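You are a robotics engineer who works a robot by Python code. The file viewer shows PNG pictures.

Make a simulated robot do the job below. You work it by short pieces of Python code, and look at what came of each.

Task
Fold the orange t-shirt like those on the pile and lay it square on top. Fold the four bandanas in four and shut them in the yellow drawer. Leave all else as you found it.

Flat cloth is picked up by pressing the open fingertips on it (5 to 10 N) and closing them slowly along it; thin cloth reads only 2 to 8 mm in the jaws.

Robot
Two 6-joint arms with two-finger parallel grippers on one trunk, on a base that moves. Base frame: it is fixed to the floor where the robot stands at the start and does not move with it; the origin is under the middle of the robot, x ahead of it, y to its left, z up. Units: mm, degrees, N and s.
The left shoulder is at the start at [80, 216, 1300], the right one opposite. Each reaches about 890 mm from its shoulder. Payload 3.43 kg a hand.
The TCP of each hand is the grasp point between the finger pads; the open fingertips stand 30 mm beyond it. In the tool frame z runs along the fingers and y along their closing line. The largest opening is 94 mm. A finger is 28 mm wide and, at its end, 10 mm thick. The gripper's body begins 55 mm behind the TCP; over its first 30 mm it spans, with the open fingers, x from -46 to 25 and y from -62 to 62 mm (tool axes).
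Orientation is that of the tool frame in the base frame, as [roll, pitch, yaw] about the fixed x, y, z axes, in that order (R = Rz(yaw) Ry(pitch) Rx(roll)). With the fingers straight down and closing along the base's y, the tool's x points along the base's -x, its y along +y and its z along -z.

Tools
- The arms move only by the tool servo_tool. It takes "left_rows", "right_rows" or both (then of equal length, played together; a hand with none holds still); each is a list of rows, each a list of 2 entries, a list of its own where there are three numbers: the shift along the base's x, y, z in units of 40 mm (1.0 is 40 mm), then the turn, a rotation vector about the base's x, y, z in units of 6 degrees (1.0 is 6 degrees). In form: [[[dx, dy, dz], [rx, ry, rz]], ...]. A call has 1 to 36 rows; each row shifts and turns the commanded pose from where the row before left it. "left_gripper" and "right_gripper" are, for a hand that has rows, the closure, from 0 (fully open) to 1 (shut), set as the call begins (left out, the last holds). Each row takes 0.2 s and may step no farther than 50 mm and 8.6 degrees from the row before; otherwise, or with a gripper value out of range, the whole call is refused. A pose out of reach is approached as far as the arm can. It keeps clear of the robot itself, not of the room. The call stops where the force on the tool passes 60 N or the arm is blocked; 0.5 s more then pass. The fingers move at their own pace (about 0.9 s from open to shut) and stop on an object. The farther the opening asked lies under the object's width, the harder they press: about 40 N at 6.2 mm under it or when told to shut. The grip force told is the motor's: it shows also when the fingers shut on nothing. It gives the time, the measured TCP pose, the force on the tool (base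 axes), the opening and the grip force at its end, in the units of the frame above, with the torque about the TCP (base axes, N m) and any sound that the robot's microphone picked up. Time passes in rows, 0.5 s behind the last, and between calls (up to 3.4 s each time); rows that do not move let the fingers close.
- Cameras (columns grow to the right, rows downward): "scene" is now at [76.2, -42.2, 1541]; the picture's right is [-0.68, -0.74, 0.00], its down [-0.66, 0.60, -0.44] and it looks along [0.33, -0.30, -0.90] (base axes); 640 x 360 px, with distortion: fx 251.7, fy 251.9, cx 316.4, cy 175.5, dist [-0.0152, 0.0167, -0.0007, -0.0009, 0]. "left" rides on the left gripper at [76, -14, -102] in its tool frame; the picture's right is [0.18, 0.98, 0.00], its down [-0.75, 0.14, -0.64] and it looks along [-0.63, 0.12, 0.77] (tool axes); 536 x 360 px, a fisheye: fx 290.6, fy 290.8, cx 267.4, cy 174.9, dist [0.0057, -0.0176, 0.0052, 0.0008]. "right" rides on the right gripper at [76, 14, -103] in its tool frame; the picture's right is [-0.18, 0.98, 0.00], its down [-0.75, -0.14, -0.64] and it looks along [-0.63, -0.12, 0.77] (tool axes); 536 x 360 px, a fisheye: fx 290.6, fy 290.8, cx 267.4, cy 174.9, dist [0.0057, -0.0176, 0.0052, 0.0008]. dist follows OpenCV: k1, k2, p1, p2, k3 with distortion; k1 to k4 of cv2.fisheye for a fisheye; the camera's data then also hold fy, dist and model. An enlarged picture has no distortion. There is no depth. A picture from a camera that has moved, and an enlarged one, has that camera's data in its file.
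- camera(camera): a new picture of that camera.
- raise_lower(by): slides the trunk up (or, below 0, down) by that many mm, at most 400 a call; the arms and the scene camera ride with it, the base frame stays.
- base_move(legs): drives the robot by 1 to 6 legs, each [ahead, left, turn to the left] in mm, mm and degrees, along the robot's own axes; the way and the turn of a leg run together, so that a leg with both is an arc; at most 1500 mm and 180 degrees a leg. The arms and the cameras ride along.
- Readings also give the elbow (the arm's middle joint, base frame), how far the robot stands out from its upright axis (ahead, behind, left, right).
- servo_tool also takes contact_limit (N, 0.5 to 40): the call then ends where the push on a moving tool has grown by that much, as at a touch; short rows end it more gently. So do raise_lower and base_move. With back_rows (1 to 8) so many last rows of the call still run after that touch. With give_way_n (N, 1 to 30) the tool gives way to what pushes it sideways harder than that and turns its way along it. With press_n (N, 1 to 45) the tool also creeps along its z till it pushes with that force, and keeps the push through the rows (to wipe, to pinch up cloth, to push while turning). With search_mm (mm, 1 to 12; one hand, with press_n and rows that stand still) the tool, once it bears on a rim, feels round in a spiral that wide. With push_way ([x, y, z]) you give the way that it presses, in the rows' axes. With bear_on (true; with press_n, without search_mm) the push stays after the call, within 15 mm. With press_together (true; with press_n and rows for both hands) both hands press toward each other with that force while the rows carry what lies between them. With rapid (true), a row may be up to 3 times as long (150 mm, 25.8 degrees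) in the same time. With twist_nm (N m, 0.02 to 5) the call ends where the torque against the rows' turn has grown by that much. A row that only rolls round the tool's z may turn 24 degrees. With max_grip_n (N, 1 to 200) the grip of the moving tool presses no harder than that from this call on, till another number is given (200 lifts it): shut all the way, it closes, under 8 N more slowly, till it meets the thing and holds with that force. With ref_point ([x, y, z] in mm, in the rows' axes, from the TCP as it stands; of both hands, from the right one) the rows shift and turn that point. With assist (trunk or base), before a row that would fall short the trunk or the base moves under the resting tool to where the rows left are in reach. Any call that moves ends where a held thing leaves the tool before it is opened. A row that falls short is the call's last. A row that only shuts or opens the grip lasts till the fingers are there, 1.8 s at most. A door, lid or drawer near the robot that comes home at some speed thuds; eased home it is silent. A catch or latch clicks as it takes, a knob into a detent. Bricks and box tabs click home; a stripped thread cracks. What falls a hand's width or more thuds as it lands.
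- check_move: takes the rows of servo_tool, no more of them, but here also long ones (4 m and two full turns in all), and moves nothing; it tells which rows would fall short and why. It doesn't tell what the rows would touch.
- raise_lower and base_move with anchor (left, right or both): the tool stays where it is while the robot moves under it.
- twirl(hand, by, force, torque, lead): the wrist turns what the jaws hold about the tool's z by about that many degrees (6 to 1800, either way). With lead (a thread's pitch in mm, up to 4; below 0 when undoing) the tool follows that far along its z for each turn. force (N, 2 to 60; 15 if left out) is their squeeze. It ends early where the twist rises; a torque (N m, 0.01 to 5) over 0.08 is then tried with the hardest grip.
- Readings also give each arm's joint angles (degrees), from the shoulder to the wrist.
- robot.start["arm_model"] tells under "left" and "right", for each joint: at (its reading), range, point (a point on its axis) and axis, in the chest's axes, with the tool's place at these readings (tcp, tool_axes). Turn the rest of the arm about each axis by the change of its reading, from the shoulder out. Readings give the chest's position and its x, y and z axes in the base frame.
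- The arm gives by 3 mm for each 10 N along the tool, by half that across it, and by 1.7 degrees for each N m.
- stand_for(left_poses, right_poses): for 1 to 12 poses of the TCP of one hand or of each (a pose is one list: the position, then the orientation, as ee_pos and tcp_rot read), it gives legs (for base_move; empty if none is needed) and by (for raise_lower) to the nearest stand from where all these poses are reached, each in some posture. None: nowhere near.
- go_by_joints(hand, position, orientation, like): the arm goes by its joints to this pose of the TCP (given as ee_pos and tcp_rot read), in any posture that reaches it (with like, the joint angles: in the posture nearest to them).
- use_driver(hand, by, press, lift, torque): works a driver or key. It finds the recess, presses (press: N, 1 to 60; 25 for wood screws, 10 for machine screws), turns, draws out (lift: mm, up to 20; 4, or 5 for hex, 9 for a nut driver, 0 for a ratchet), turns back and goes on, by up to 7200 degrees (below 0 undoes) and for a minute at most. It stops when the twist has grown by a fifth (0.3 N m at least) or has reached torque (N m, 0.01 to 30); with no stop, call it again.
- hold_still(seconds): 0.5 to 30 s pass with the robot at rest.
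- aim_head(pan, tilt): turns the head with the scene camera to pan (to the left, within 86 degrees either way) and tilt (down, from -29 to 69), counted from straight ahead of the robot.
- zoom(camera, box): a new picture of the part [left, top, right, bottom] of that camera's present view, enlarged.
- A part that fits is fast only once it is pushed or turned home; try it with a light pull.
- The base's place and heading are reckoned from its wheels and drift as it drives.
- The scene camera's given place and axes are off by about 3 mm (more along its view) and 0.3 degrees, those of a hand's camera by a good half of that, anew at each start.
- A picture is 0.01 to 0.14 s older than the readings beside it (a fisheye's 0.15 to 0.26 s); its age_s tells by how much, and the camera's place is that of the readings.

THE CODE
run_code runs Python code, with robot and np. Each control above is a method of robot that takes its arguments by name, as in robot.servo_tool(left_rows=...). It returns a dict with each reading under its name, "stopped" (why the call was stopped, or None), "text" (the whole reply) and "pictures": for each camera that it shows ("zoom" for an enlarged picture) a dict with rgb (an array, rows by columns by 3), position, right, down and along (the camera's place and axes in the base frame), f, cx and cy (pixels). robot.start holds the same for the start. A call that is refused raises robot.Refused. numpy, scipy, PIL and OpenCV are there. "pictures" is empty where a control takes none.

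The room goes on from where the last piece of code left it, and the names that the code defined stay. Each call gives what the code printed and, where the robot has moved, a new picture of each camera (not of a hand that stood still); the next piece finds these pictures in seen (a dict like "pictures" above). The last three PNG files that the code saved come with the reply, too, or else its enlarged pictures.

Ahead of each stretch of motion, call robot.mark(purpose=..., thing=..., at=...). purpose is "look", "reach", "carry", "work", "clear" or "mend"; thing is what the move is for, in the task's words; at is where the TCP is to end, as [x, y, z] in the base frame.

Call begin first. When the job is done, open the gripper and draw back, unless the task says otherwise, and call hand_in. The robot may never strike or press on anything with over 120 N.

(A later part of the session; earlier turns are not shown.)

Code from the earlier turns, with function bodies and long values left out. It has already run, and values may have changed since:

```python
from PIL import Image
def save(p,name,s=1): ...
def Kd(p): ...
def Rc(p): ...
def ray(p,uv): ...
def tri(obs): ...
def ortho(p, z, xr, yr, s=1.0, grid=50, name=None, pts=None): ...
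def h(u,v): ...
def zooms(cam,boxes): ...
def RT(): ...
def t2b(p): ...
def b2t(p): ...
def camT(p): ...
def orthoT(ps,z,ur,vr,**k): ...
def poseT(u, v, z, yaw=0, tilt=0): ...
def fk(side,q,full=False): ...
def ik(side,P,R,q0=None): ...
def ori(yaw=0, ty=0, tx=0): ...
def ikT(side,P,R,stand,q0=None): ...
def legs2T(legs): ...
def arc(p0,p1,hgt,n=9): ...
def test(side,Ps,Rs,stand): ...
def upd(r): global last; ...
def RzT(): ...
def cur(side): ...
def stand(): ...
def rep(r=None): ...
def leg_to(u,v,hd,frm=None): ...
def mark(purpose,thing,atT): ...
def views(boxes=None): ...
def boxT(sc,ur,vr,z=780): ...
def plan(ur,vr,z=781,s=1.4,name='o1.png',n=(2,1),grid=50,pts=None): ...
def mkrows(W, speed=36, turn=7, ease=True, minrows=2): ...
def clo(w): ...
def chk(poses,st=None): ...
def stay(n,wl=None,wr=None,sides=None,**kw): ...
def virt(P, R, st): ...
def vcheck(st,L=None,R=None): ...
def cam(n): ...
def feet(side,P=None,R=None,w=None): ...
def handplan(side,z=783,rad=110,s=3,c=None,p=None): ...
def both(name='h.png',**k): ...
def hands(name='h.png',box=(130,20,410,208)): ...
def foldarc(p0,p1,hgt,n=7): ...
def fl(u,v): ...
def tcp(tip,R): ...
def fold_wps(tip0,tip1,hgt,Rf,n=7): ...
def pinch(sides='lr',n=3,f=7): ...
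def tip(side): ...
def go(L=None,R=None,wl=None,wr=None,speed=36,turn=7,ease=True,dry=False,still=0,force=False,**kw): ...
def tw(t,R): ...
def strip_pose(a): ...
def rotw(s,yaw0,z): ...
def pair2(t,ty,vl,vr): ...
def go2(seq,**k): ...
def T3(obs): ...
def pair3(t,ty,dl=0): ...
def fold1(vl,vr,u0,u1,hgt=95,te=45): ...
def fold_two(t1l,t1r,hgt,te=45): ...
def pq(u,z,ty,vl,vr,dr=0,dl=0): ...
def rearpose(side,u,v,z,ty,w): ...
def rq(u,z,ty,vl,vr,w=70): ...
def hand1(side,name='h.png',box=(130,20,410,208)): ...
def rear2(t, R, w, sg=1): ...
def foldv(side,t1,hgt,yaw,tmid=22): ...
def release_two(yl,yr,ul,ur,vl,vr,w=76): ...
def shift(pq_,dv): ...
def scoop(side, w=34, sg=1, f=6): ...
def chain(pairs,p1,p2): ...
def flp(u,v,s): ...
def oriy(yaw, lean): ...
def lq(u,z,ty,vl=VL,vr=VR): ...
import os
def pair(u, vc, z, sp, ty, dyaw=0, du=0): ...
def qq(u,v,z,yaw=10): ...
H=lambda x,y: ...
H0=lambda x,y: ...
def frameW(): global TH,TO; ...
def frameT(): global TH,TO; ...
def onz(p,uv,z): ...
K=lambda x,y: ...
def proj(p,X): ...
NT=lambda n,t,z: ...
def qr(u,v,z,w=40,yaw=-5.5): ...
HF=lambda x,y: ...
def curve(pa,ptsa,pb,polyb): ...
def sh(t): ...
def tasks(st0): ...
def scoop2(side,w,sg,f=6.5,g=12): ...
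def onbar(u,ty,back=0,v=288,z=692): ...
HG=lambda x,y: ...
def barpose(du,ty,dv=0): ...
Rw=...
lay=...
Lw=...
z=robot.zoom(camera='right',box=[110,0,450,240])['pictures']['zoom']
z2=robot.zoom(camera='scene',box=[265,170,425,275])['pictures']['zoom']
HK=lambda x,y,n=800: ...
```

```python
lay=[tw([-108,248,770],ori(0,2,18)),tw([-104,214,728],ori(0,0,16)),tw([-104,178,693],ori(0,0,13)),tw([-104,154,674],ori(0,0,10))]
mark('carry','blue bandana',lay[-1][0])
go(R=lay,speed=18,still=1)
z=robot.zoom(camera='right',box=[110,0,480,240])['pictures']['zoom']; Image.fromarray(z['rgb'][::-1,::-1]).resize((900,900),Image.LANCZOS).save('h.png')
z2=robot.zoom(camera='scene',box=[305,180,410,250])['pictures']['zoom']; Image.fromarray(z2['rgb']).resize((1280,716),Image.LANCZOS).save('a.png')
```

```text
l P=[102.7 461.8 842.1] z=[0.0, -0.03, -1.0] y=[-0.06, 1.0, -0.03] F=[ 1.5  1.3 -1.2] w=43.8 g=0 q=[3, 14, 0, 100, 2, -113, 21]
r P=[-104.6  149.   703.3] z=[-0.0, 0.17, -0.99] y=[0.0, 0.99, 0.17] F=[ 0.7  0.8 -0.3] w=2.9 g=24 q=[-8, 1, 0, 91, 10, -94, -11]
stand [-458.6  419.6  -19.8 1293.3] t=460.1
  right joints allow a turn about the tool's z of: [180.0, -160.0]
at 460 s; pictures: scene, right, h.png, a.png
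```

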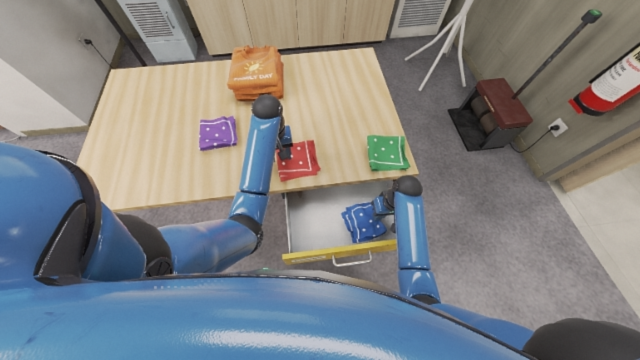

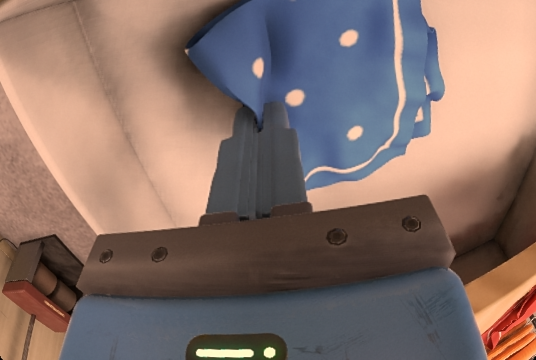

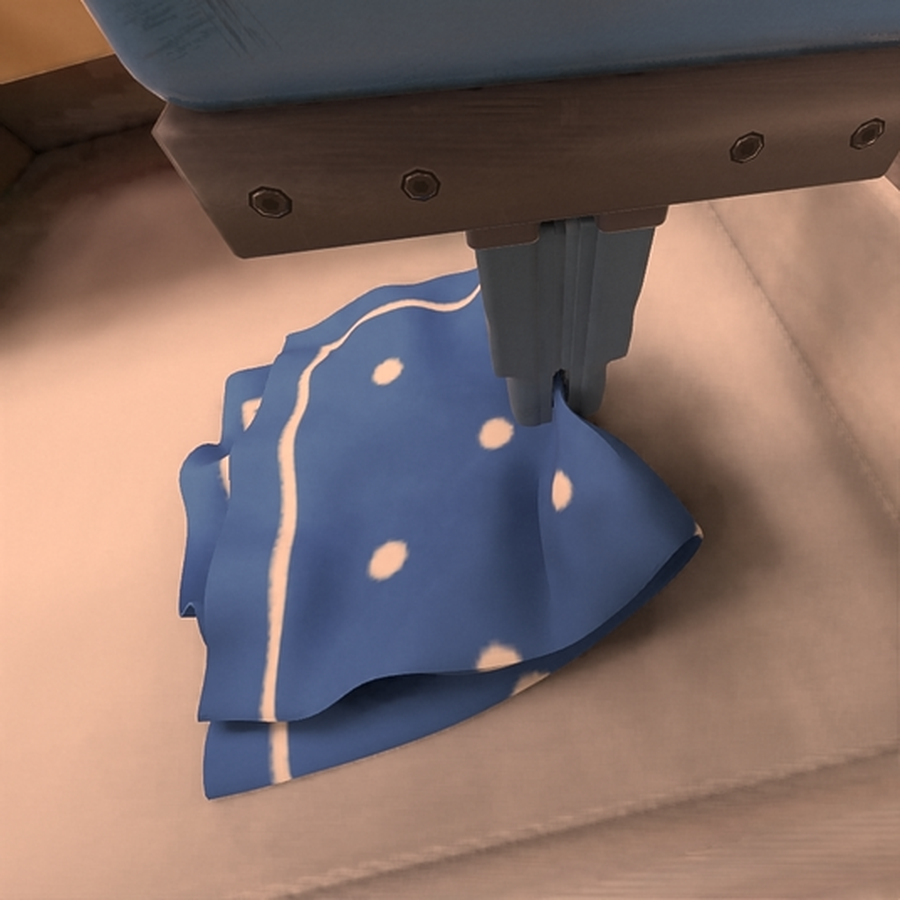

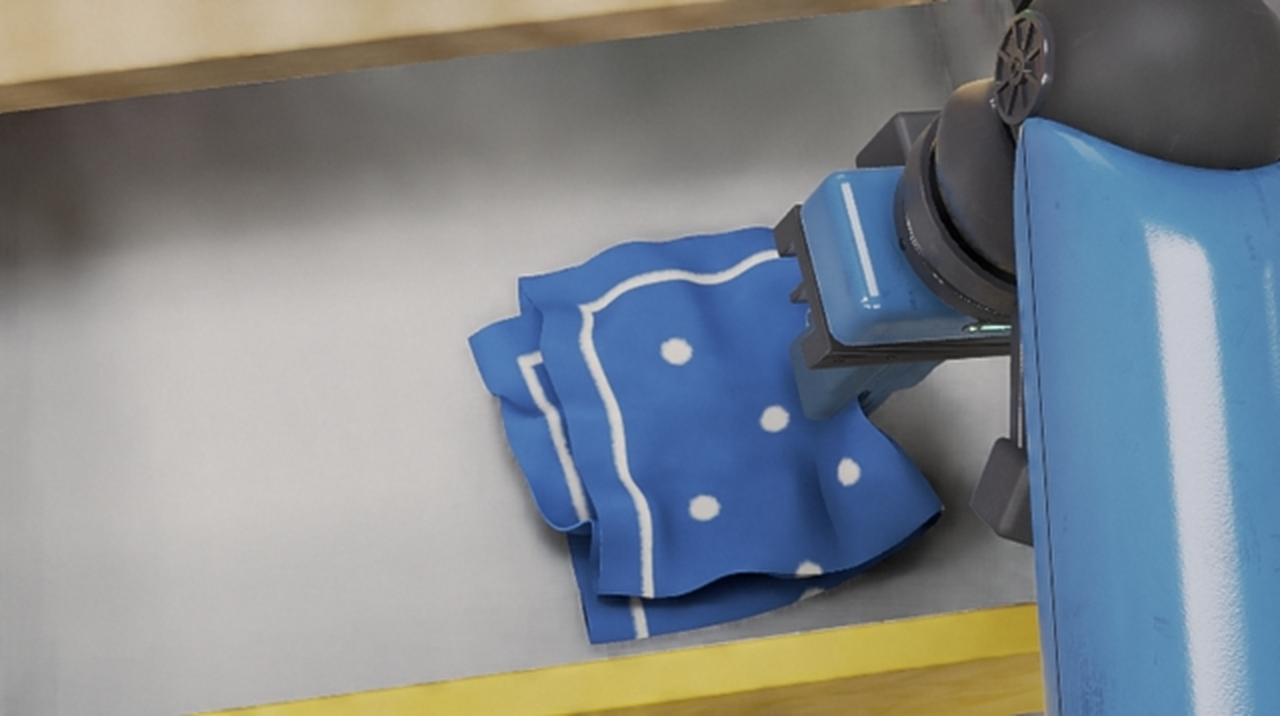

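```python
mark('clear','blue bandana',[-104,125,800])
go(R=[rear2([-104,155,669],ori(0,0,3),46,1)],wr=46,speed=9,ease=False,still=2,max_grip_n=200)
z=robot.zoom(camera='right',box=[150,0,480,240])['pictures']['zoom']; Image.fromarray(z['rgb'][::-1,::-1]).resize((900,900),Image.LANCZOS).save('h.png')
plan((-20,220),(-20,220),783,2.6,'o1.png')
```

```text
l P=[102.6 461.7 842.1] z=[0.0, -0.03, -1.0] y=[-0.06, 1.0, -0.03] F=[ 1.5  1.3 -1.1] w=43.8 g=0 q=[3, 14, 0, 100, 2, -113, 21]
r P=[-104.1  130.4  697.8] z=[-0.0, 0.05, -1.0] y=[-0.01, 1.0, 0.05] F=[ 0.3  1.4 -0.8] w=45.6 g=0 q=[-9, 1, 0, 91, 3, -92, -11]
stand [-458.7  419.5  -19.8 1293.3] t=461.2
  right joints allow a turn about the tool's z of: [180.0, -160.0]
at 461 s; pictures: scene, right, h.png, o1.png
```

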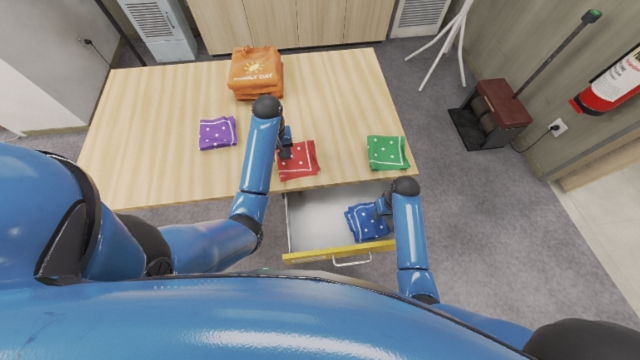

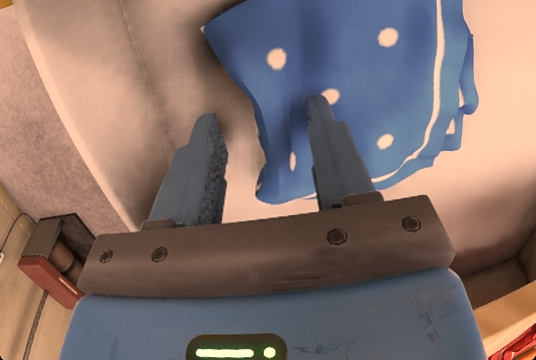

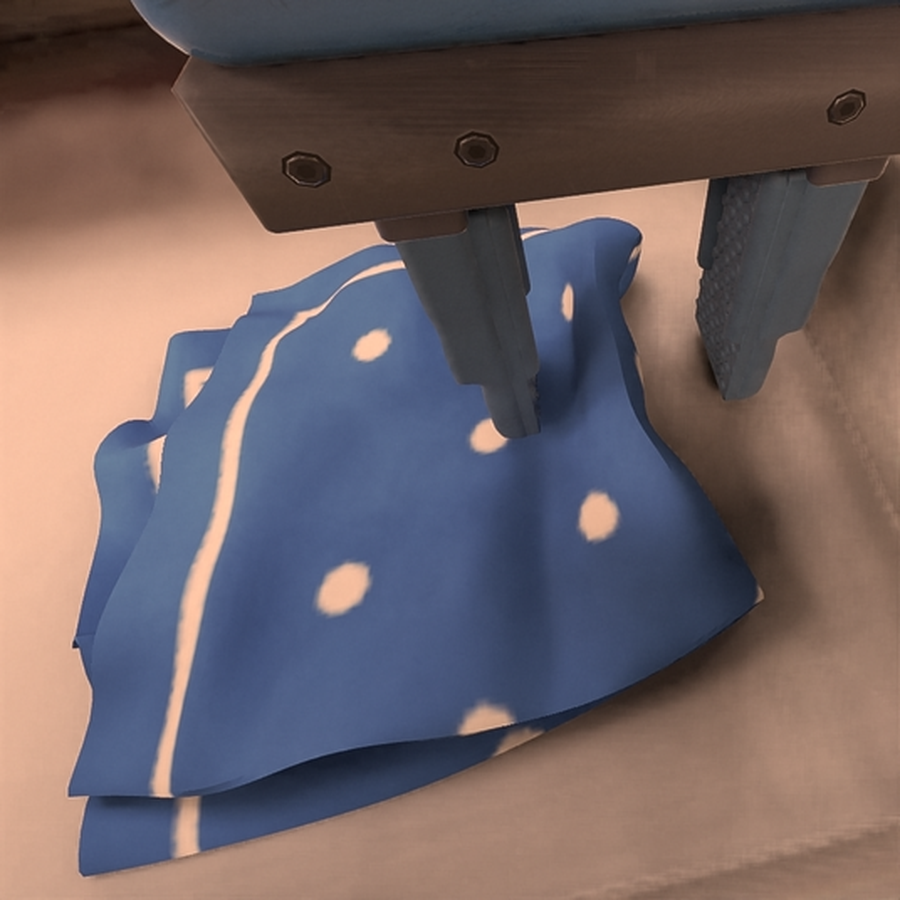

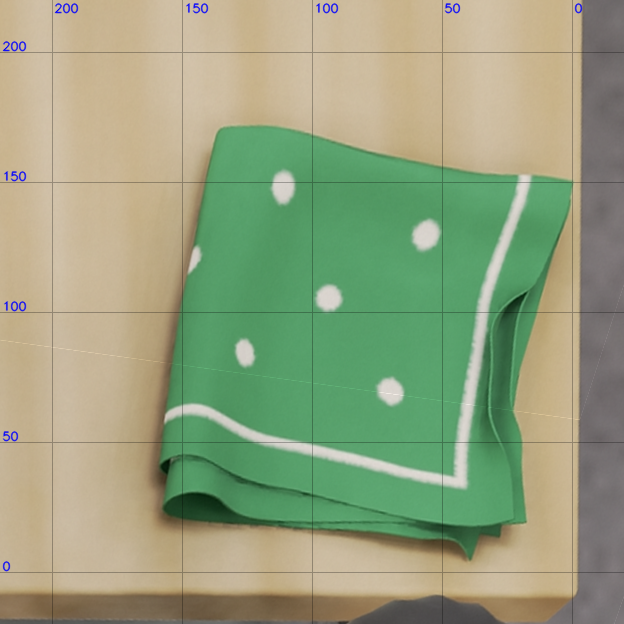

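```python
RG=ori(-8,0,-2); RR_=ori(3,0,-2)
Rw=[tw([-104,130,700],ori(0,0,2)),tw([-98,130,790],ori(0,6)),tw([-30,134,835],ori(-4,12)),tw([70,138,828],ori(-8,5,-1)),tw([94.8,138.7,808],RG)]
Lw=[None,None,None,None,tw([104,462,800],RR_)]
mark('reach','green bandana',Rw[-1][0])
go(L=Lw,R=Rw,speed=34)
a=handplan('left',z=786,rad=80,s=3.5,c=[103,450]); b=handplan('right',z=786,rad=80,s=3.5,c=[95,130])
Image.fromarray(np.hstack([a,b])).save('h.png'); os.remove('/tmp/_t.png')
plan((-230,10),(50,480),665,2,'o1.png')
```

```text
l P=[103.9 463.6 829.6] z=[-0.0, -0.03, -1.0] y=[-0.05, 1.0, -0.03] F=[ 1.1 -1.  -3.3] w=43.8 g=0 q=[3, 14, 0, 98, 2, -111, 20]
r P=[ 94.9 139.6 838.4] z=[0.0, -0.03, -1.0] y=[0.14, 0.99, -0.03] F=[ 0.7  0.8 -0.8] w=45.6 g=0 q=[-15, 34, 0, 68, -2, -102, 3]
stand [-458.3  419.3  -19.8 1293.2] t=464.1
  left joints allow a turn about the tool's z of: [190.0, -150.0] | right joints allow a turn about the tool's z of: [160.0, -170.0]
at 464 s; pictures: scene, right, left, h.png, o1.png
```

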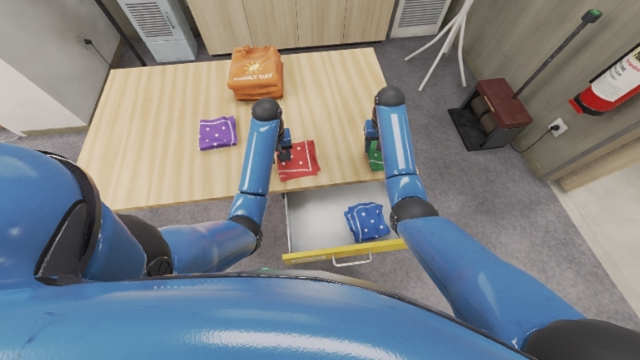

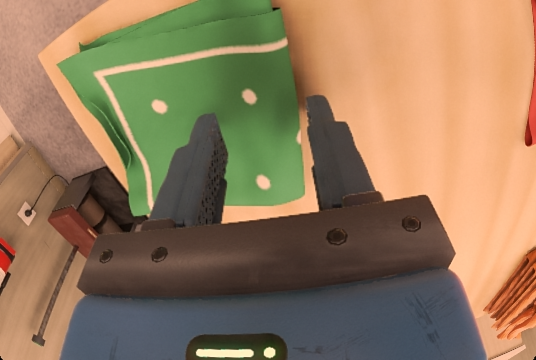

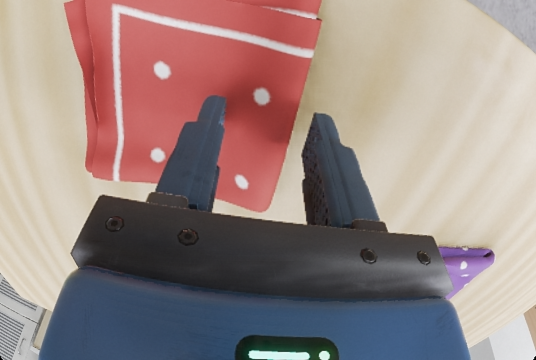

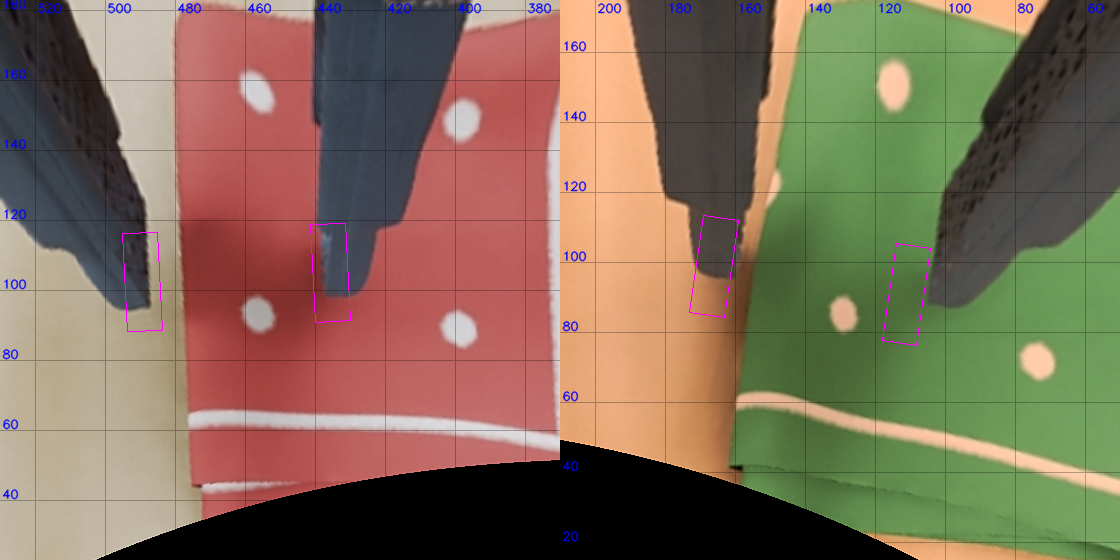

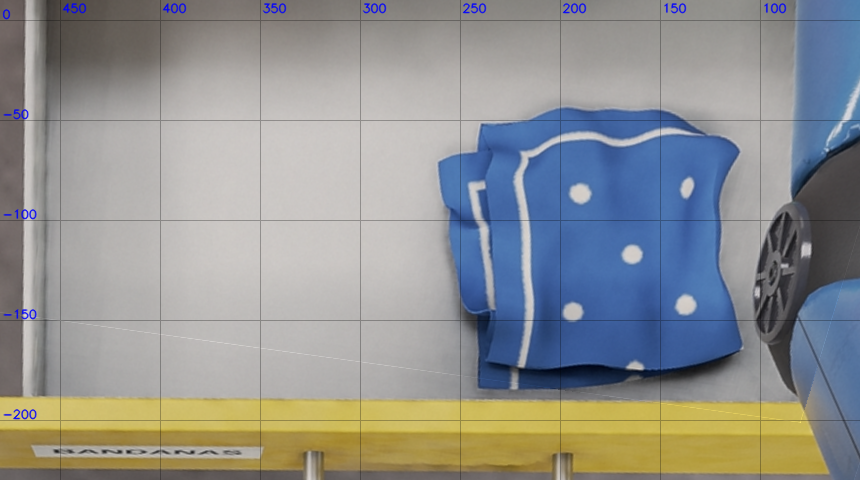

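```python
go(L=[tw([104,462,784.5],RR_)],R=[tw([95,138.7,785],RG)],speed=10)
stay(3,sides='lr',press_n=6.5)
def inward(side,sg,w):
    P,R=cur(side); d=R.apply([0,-sg,0]); d[2]=0; return P+d/np.linalg.norm(d)*(w-5)/2
go(L=[inward('left',1,44)],R=[inward('right',1,45.6)],wl=0,wr=0,speed=3,ease=False,still=2,press_n=6.5,max_grip_n=12)
hands()
print(tip('left'),tip('right'))
```

```text
l P=[103.9 462.8 814.9] z=[0.0, -0.03, -1.0] y=[-0.06, 1.0, -0.03] F=[0.7 0.1 0.5] w=43.8 g=0 q=[3, 14, 0, 96, 2, -109, 21]
r P=[ 94.5 139.8 814.6] z=[0.0, -0.04, -1.0] y=[0.14, 0.99, -0.04] F=[ 0.1  0.1 -0.7] w=45.6 g=0 q=[-16, 34, 0, 64, -2, -98, 4]
stand [-458.6  419.5  -19.8 1293.3] t=465.3
  left joints allow a turn about the tool's z of: [190.0, -150.0] | right joints allow a turn about the tool's z of: [160.0, -170.0]
l P=[103.6 462.9 810.6] z=[0.0, -0.04, -1.0] y=[-0.06, 1.0, -0.04] F=[ 0.7 -1.1  3.2] w=43.8 g=0 q=[3, 13, 0, 95, 2, -108, 21]
r P=[ 94.9 139.7 811.4] z=[0.0, -0.04, -1.0] y=[0.14, 0.99, -0.04] F=[-2.6  0.3  7.8] w=45.4 g=0 q=[-16, 34, 0, 63, -2, -96, 4]
stand [-460.3  419.8  -19.8 1293.5] t=466.2
  left joints allow a turn about the tool's z of: [190.0, -150.0] | right joints allow a turn about the tool's z of: [160.0, -170.0]
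l P=[104.9 443.5 811.1] z=[0.0, -0.05, -1.0] y=[-0.05, 1.0, -0.05] F=[0.6 0.9 3.9] w=5.6 g=9 q=[1, 15, 0, 94, 3, -107, 23]
r P=[ 92.8 118.8 812.2] z=[0.01, -0.04, -1.0] y=[0.14, 0.99, -0.04] F=[-1.9  0.1 10.1] w=8.8 g=9 q=[-13, 34, 0, 63, -2, -96, 1]
stand [-460.4  420.   -19.8 1293.3] t=469.3
  left joints allow a turn about the tool's z of: [190.0, -150.0] | right joints allow a turn about the tool's z of: [170.0, -170.0]
[104.9 442.1 781.1] [ 93.  117.5 782.2]
at 469 s; pictures: scene, right, left, h.png
```

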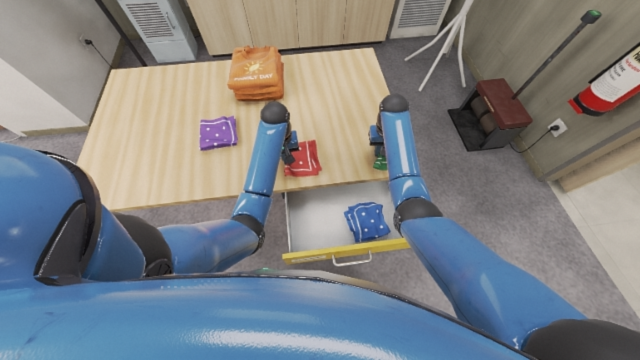

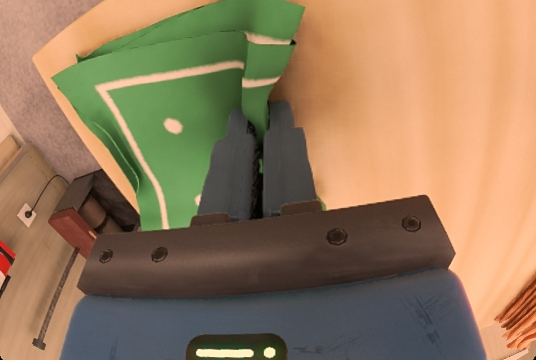

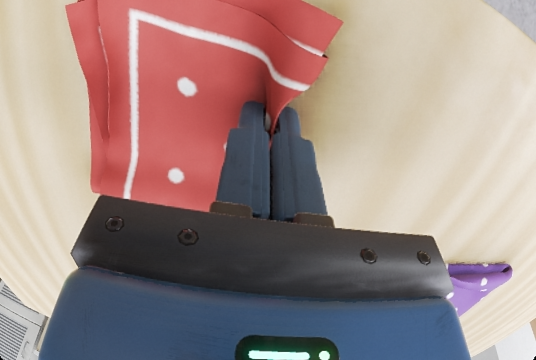

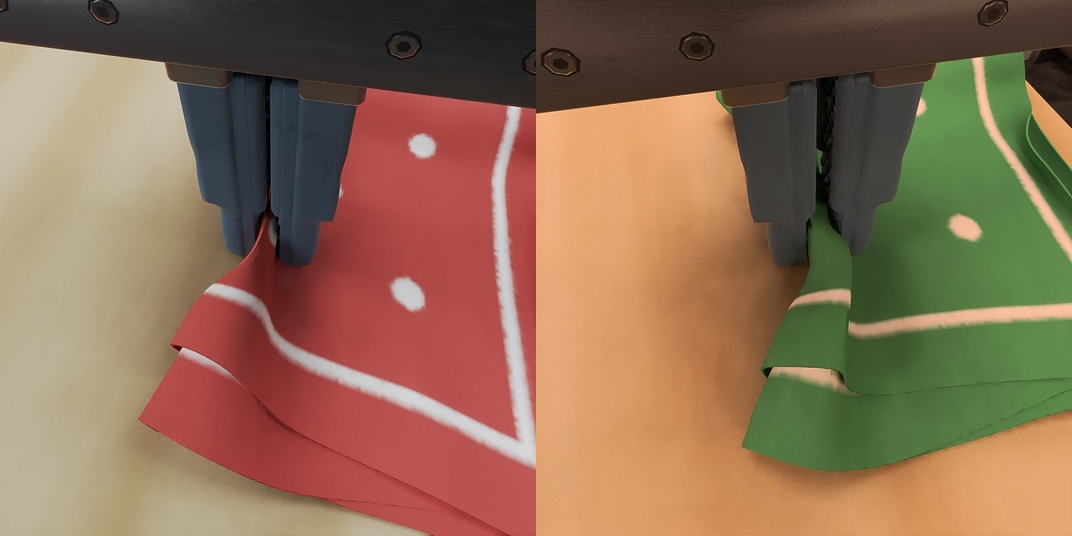

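```python
stay(2,wl=0,wr=0,max_grip_n=25)
Lw=[tw([104,440,800],ori(3,3,-3)),tw([98,430,850],ori(2,14,-6)),tw([80,415,922],ori(0,27,-6))]
Rw=[tw([93,116,800],ori(-8,3,-3)),tw([88,112,850],ori(-6,12,-6)),tw([70,112,922],ori(-3,24,-6))]
mark('carry','red and green bandanas',Lw[-1][0])
go(L=Lw,R=Rw,speed=20,still=1)
zl=robot.zoom(camera='left',box=[150,0,400,220])['pictures']['zoom']; z=robot.zoom(camera='right',box=[140,0,390,220])['pictures']['zoom']
Image.fromarray(np.hstack([zl['rgb'][::-1,::-1],z['rgb'][::-1,::-1]])).save('h.png')
z2=robot.zoom(camera='scene',box=[255,115,425,205])['pictures']['zoom']; Image.fromarray(z2['rgb']).resize((1280,716),Image.LANCZOS).save('a.png')
```

```text
l P=[105.1 443.8 811.2] z=[-0.0, -0.04, -1.0] y=[-0.05, 1.0, -0.04] F=[-1.5  1.4  6.4] w=3.5 g=25 q=[1, 15, 0, 93, 2, -107, 23]
r P=[ 92.7 119.6 812.2] z=[0.0, -0.04, -1.0] y=[0.14, 0.99, -0.04] F=[0.5 0.4 5.8] w=5.4 g=21 q=[-14, 34, 0, 63, -2, -97, 1]
stand [-460.5  419.9  -19.8 1293.3] t=470.5
  left joints allow a turn about the tool's z of: [190.0, -150.0] | right joints allow a turn about the tool's z of: [170.0, -170.0]
l P=[ 66.6 417.6 944.2] z=[0.45, -0.09, -0.89] y=[-0.0, 0.99, -0.1] F=[ 0.4  0.3 -0.3] w=3.4 g=24 q=[-9, 5, 0, 128, -8, -107, 26]
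r P=[ 57.5 114.  944.1] z=[0.4, -0.09, -0.91] y=[0.05, 1.0, -0.08] F=[-0.4  1.8 -0.6] w=5.3 g=21 q=[-12, 20, 0, 107, -2, -103, -7]
stand [-458.2  419.4  -19.8 1293.2] t=472.9
  left joints allow a turn about the tool's z of: [190.0, -140.0] | right joints allow a turn about the tool's z of: [170.0, -160.0]
at 473 s; pictures: scene, right, left, h.png, a.png
```

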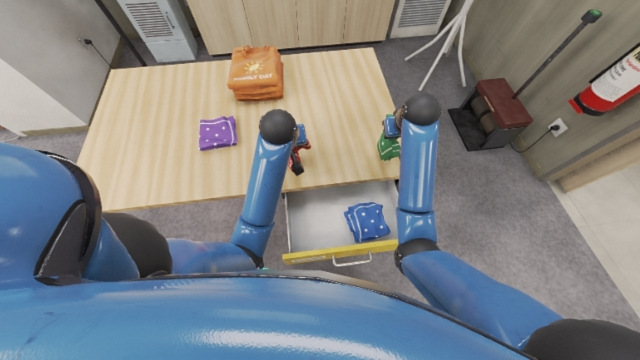

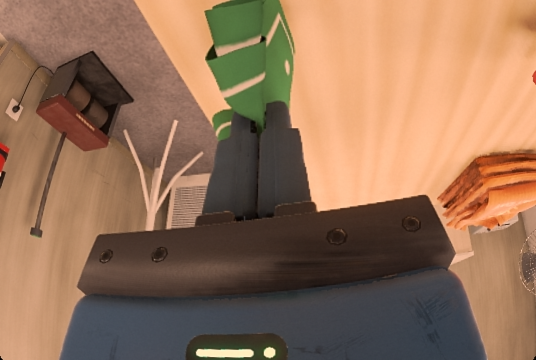

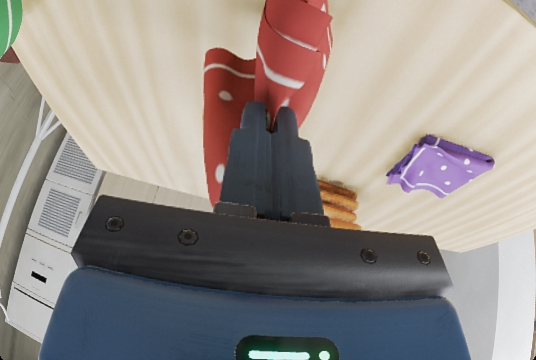

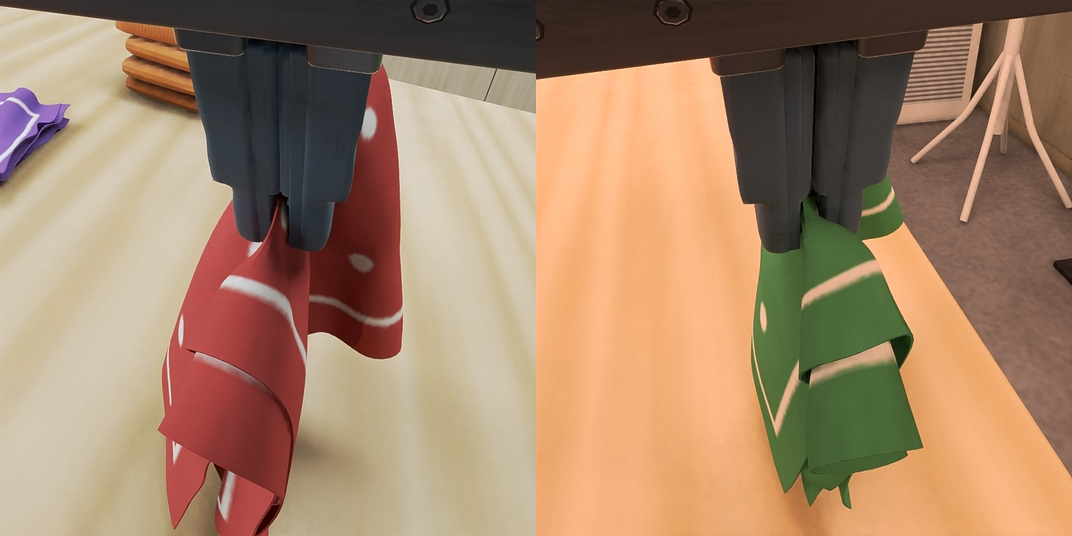

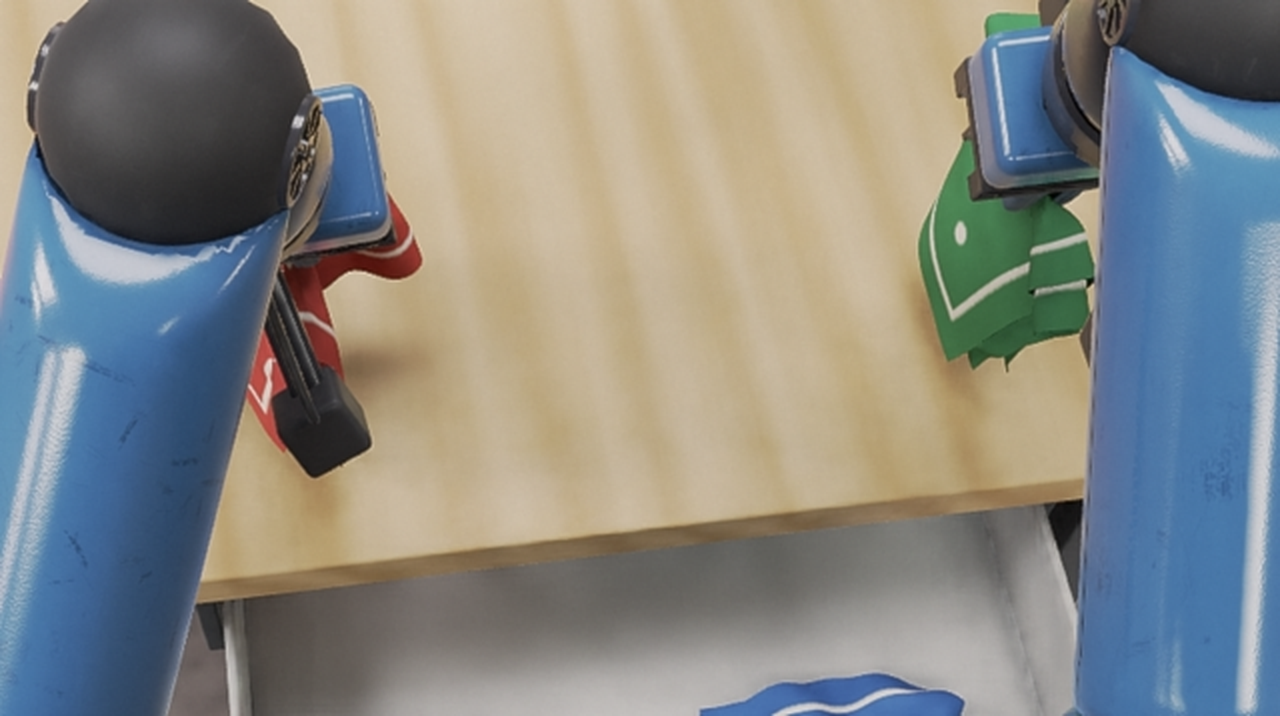

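```python
Lw=[tw([10,380,922],ori(0,28,-8)),tw([-60,335,902],ori(0,28,-10)),tw([-110,308,872],ori(0,21,-12)),tw([-116,300,828],ori(0,11,-15)),tw([-110,300,795],ori(0,4,-18))]
layL=[tw([-106,310,770],ori(0,1,-18)),tw([-102,340,730],ori(0,0,-16)),tw([-102,372,695],ori(0,0,-13)),tw([-102,394,675],ori(0,0,-10))]
go(L=Lw+layL,dry=True)
mark('carry','red bandana',layL[-1][0])
go(L=Lw,speed=30,still=1)
zl=robot.zoom(camera='left',box=[100,0,440,240])['pictures']['zoom']; Image.fromarray(zl['rgb'][::-1,::-1]).resize((800,800),Image.LANCZOS).save('h.png')
z2=robot.zoom(camera='scene',box=[265,170,425,275])['pictures']['zoom']; Image.fromarray(z2['rgb']).resize((1280,716),Image.LANCZOS).save('a.png')
```

```text
N 15 model {'left': (np.float64(0.0), 6, 16, [-45.0, -15.0, 0.0, 106.0, -19.0, -108.0, 27.0], [-9.0, 5.0, 0.0, 137.0, 12.0, -86.0, 60.0])}
every row is in reach
l P=[-113.1  309.2  823.4] z=[0.08, -0.31, -0.95] y=[0.0, 0.95, -0.31] F=[ 0.3 -1.4  0.9] w=3.4 g=25 q=[-31, -9, 0, 122, 8, -96, 53]
r P=[ 57.3 114.1 944.1] z=[0.4, -0.09, -0.91] y=[0.05, 1.0, -0.08] F=[-0.4  1.6 -0.5] w=5.3 g=21 q=[-12, 20, 0, 107, -2, -103, -7]
stand [-458.7  419.4  -19.8 1293.3] t=477.4
  left joints allow a turn about the tool's z of: [220.0, -110.0]
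at 478 s; pictures: scene, left, h.png, a.png
```

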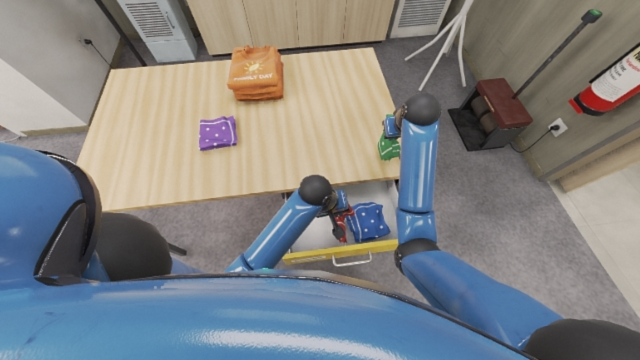

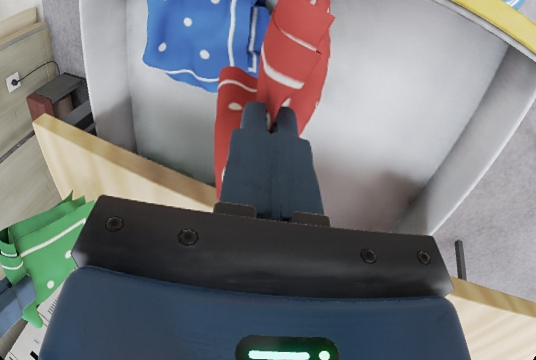

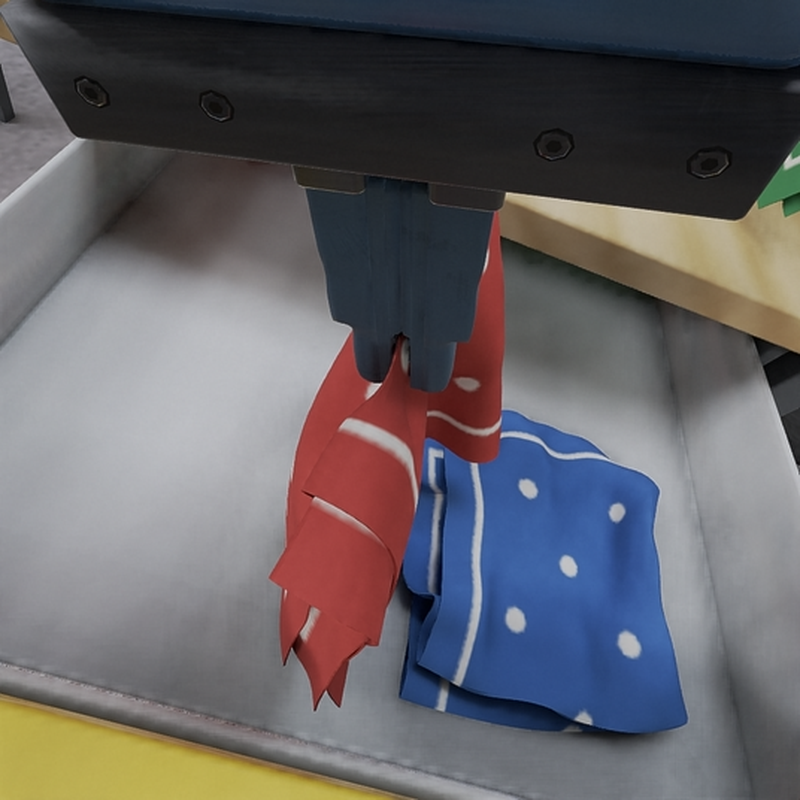

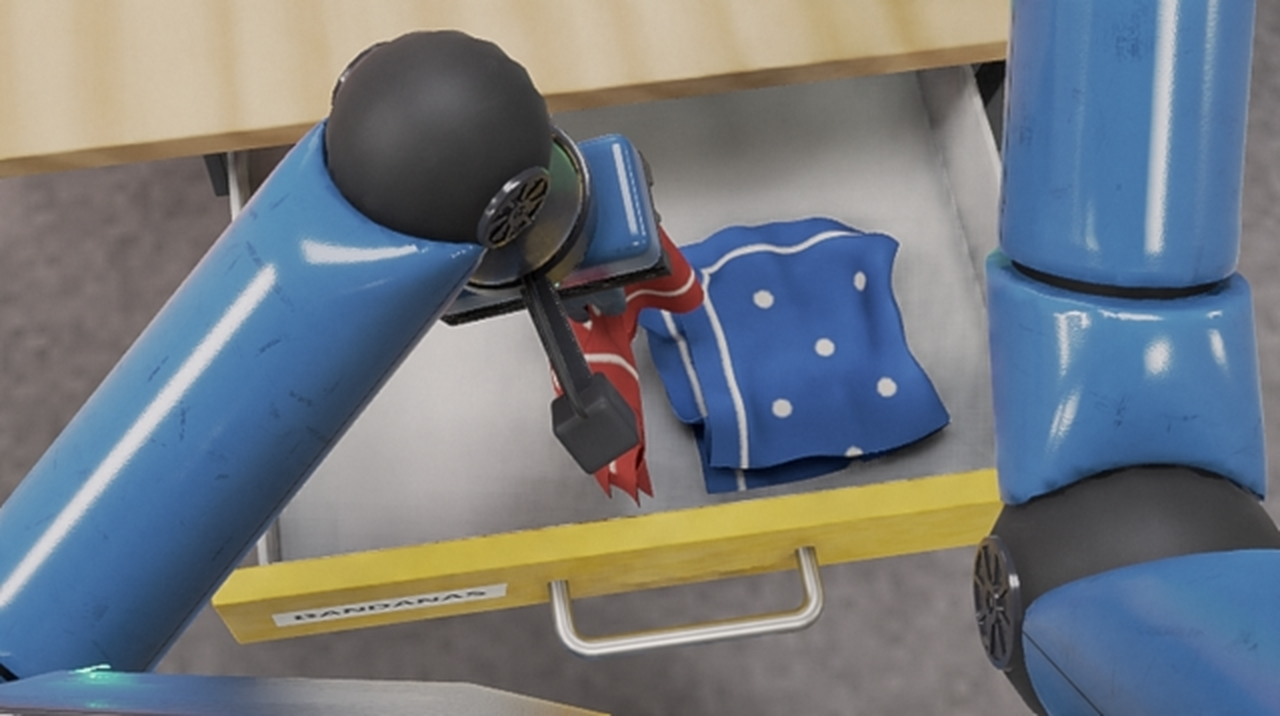

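```python
T3([(z2,H(638,504)),(zl,HK(316,710))]); T3([(z2,H(609,497)),(zl,HK(285,665))]); T3([(z2,H(703,300)),(zl,HK(497,455))])
layL=[tw([-104,314,772],ori(0,1,-19)),tw([-100,346,733],ori(0,0,-17)),tw([-100,378,697],ori(0,0,-14)),tw([-100,398,677],ori(0,0,-10))]
go(L=layL,speed=18,still=1)
zl=robot.zoom(camera='left',box=[50,0,420,240])['pictures']['zoom']; Image.fromarray(zl['rgb'][::-1,::-1]).resize((900,900),Image.LANCZOS).save('h.png')
z2=robot.zoom(camera='scene',box=[275,180,395,255])['pictures']['zoom']; Image.fromarray(z2['rgb']).resize((1280,716),Image.LANCZOS).save('a.png')
```

```text
[-191.2  282.2  698.2] [0.7, 0.7]
[-180.9  292.8  675.3] [0.9, 0.9]
[-99.7 234.7 721.6] [1.8, 1.8]
l P=[-99.7 402.5 706.4] z=[-0.0, -0.17, -0.99] y=[0.0, 0.99, -0.17] F=[ 0.6 -1.1 -0.8] w=3.4 g=24 q=[-17, -14, 0, 107, 8, -86, 37]
r P=[ 57.4 114.1 944.1] z=[0.4, -0.09, -0.91] y=[0.05, 1.0, -0.08] F=[-0.3  1.7 -0.5] w=5.3 g=21 q=[-12, 20, 0, 107, -2, -103, -7]
stand [-458.5  419.4  -19.8 1293.3] t=480.5
  left joints allow a turn about the tool's z of: [200.0, -130.0]
at 481 s; pictures: scene, left, h.png, a.png
```

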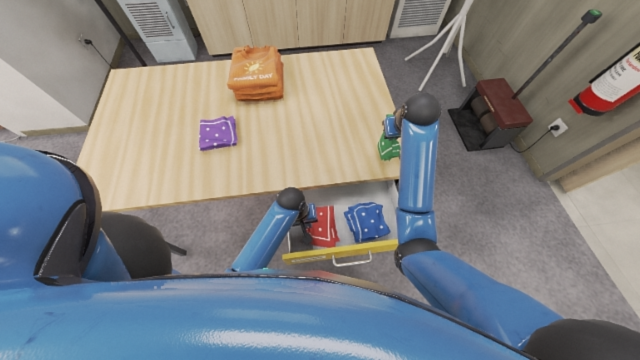

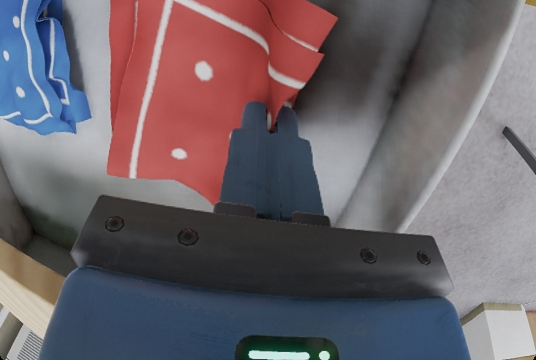

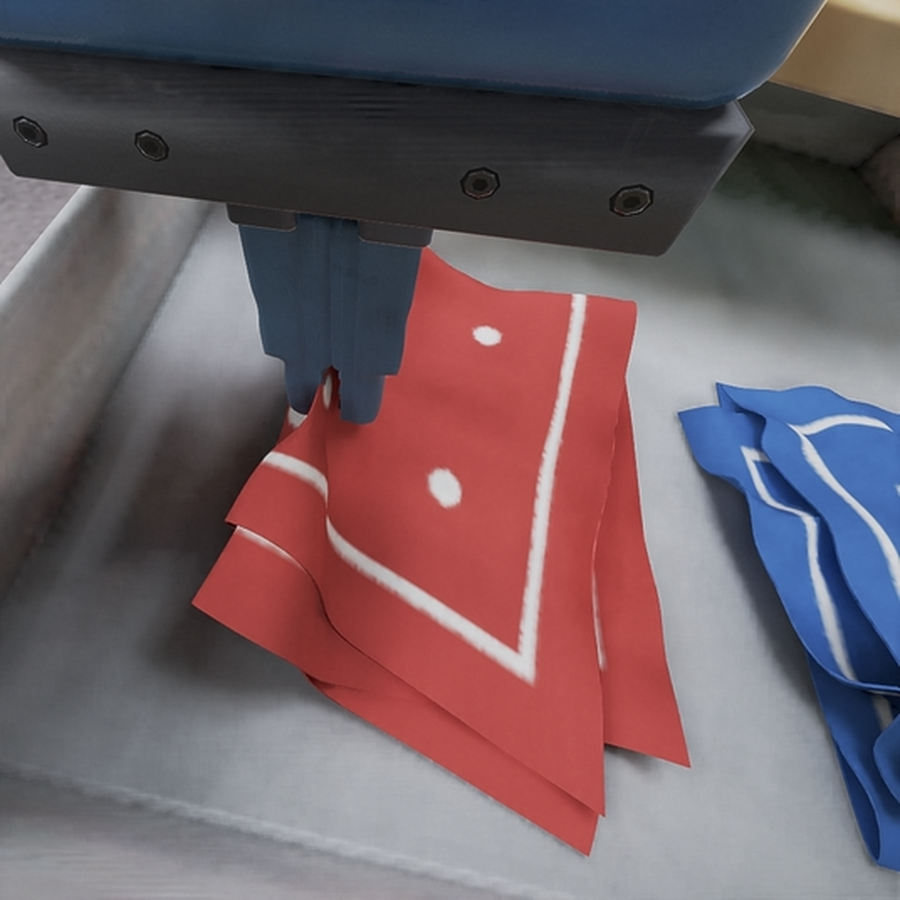

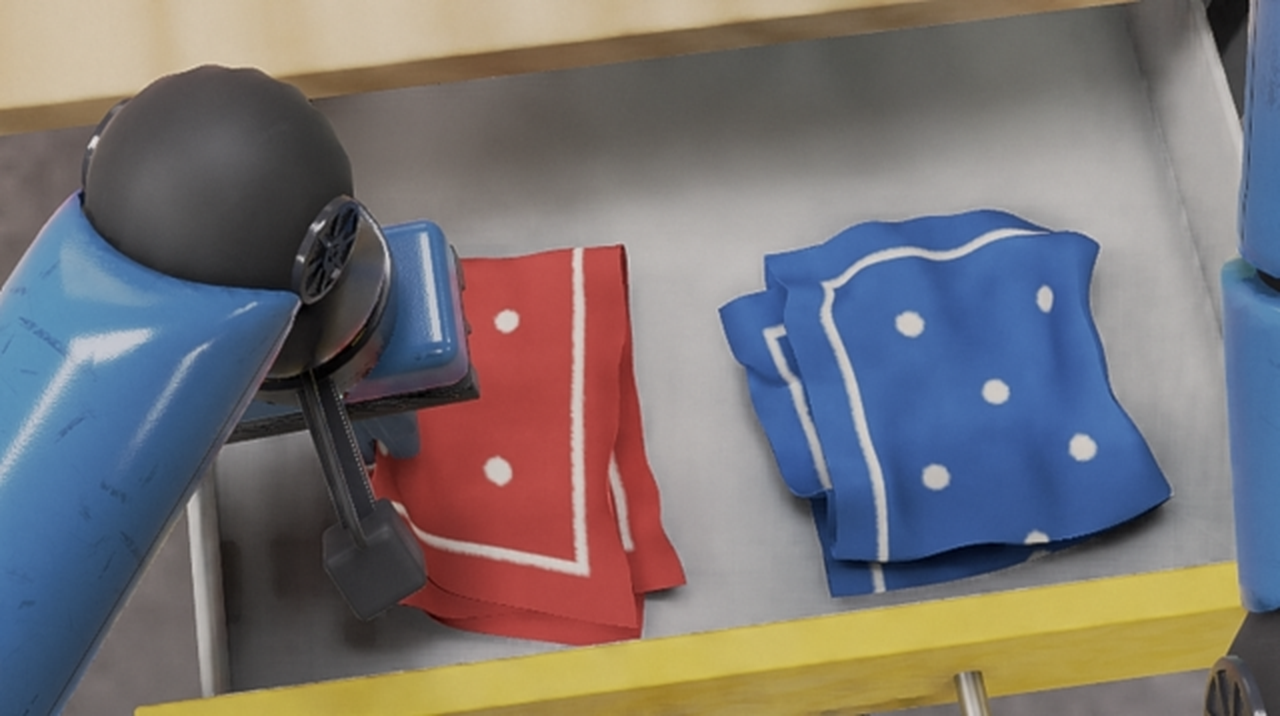

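```python
mark('clear','red bandana',[-100,414,800])
go(L=[rear2([-100,396,669],ori(0,0,-3),36,-1)],wl=36,speed=9,ease=False,still=2,max_grip_n=200)
zl=robot.zoom(camera='left',box=[80,0,400,240])['pictures']['zoom']; Image.fromarray(zl['rgb'][::-1,::-1]).resize((800,800),Image.LANCZOS).save('h.png')
plan((150,380),(570,800),783,2.6,'o1.png')
```

```text
l P=[-99.5 415.8 698.2] z=[-0.0, -0.05, -1.0] y=[-0.0, 1.0, -0.05] F=[-1.3  0.3 -0.4] w=36.5 g=0 q=[-19, -13, 0, 105, 2, -90, 39]
r P=[ 57.3 114.2 944.2] z=[0.4, -0.09, -0.91] y=[0.05, 1.0, -0.08] F=[-0.4  1.6 -0.4] w=5.3 g=21 q=[-12, 20, 0, 107, -2, -103, -7]
stand [-458.7  419.5  -19.8 1293.3] t=481.6
  left joints allow a turn about the tool's z of: [210.0, -130.0]
at 482 s; pictures: scene, left, h.png, o1.png
```

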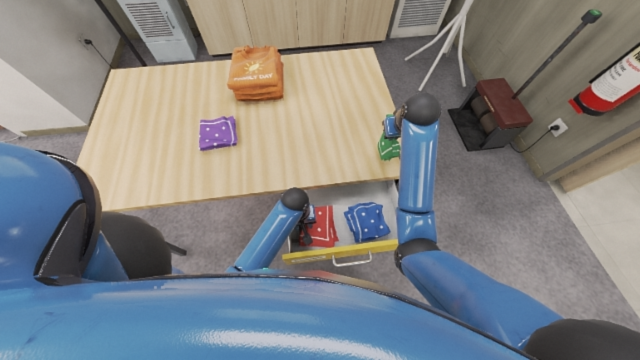

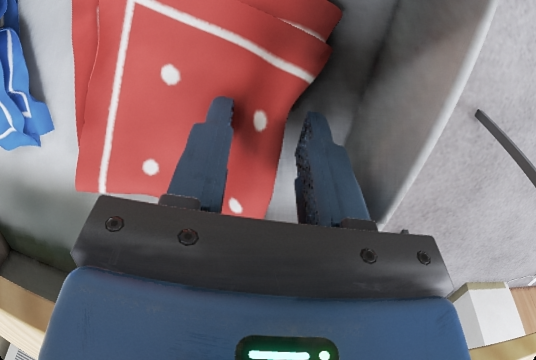

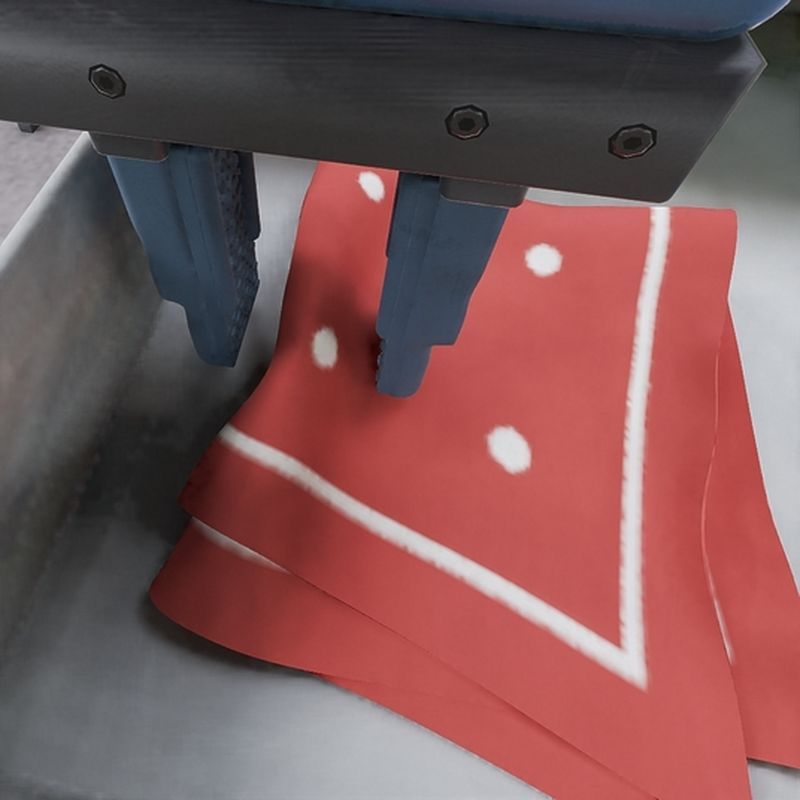

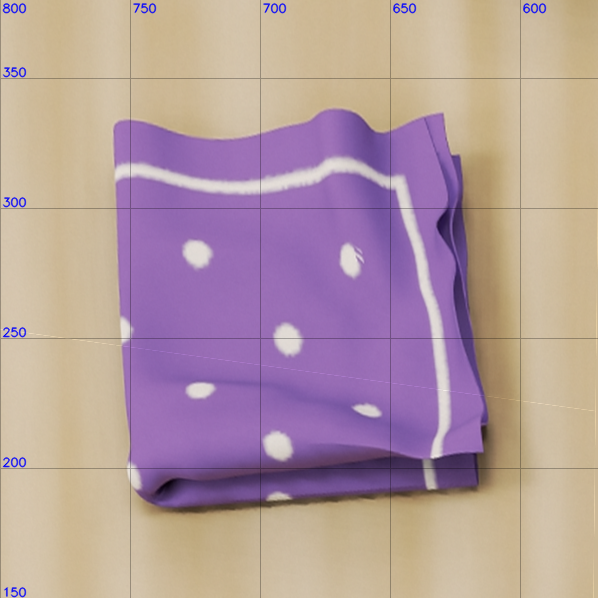

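```python
RP=ori(2.5,0,-2)
Lw=[tw([-100,414,705],ori(0,0,-3)),tw([-90,430,795],ori(0,8)),tw([30,540,850],ori(1,16)),tw([200,700,835],ori(2,7)),tw([258.7,740.5,806],RP)]
Rw=[tw([10,125,922],ori(-2,26,-7)),tw([-60,138,905],ori(0,26,-9)),tw([-110,146,878],ori(0,20,-11)),tw([-116,148,838],ori(0,11,-14)),tw([-108,148,806],ori(0,4,-17))]
layR=[tw([-104,160,783],ori(0,1,-19)),tw([-100,194,743],ori(0,0,-17)),tw([-100,228,707],ori(0,0,-14)),tw([-100,250,688],ori(0,0,-10))]
go(L=Lw+[None]*4,R=Rw+layR,dry=True)
mark('carry','green bandana',layR[-1][0])
go(L=Lw,R=Rw,speed=38,still=1)
z=robot.zoom(camera='right',box=[110,0,450,240])['pictures']['zoom']; Image.fromarray(z['rgb'][::-1,::-1]).resize((800,800),Image.LANCZOS).save('h.png')
z2=robot.zoom(camera='scene',box=[265,170,425,275])['pictures']['zoom']; Image.fromarray(z2['rgb']).resize((1280,716),Image.LANCZOS).save('a.png')
Image.fromarray(handplan('left',z=786,rad=90,s=3.5,c=[258,720])).save('c.png'); os.remove('/tmp/_t.png')
```

```text
N 24 model {'left': (np.float64(0.0), 7, 25, [-21.0, -15.0, 0.0, 53.0, -6.0, -110.0, -12.0], [35.0, 42.0, 0.0, 133.0, 2.0, -90.0, 40.0]), 'right': (np.float64(0.0), 13, 25, [-36.0, -7.0, 0.0, 92.0, -19.0, -111.0, -9.0], [-12.0, 20.0, 0.0, 135.0, -2.0, -97.0, 15.0])}
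every row is in reach
l P=[258.4 741.5 835.9] z=[-0.0, -0.04, -1.0] y=[-0.04, 1.0, -0.04] F=[-0.7  0.3  0. ] w=36.5 g=0 q=[35, 42, 0, 53, 2, -96, -13]
r P=[-110.4  157.   834.9] z=[0.08, -0.29, -0.95] y=[-0.0, 0.96, -0.29] F=[ 0.9  0.  -0.5] w=5.3 g=21 q=[-25, -2, 0, 116, -19, -111, -3]
stand [-458.5  419.5  -19.8 1293.3] t=485.8
  left joints allow a turn about the tool's z of: [160.0, -180.0] | right joints allow a turn about the tool's z of: [170.0, -160.0]
at 486 s; pictures: scene, right, left, h.png, a.png, c.png
```

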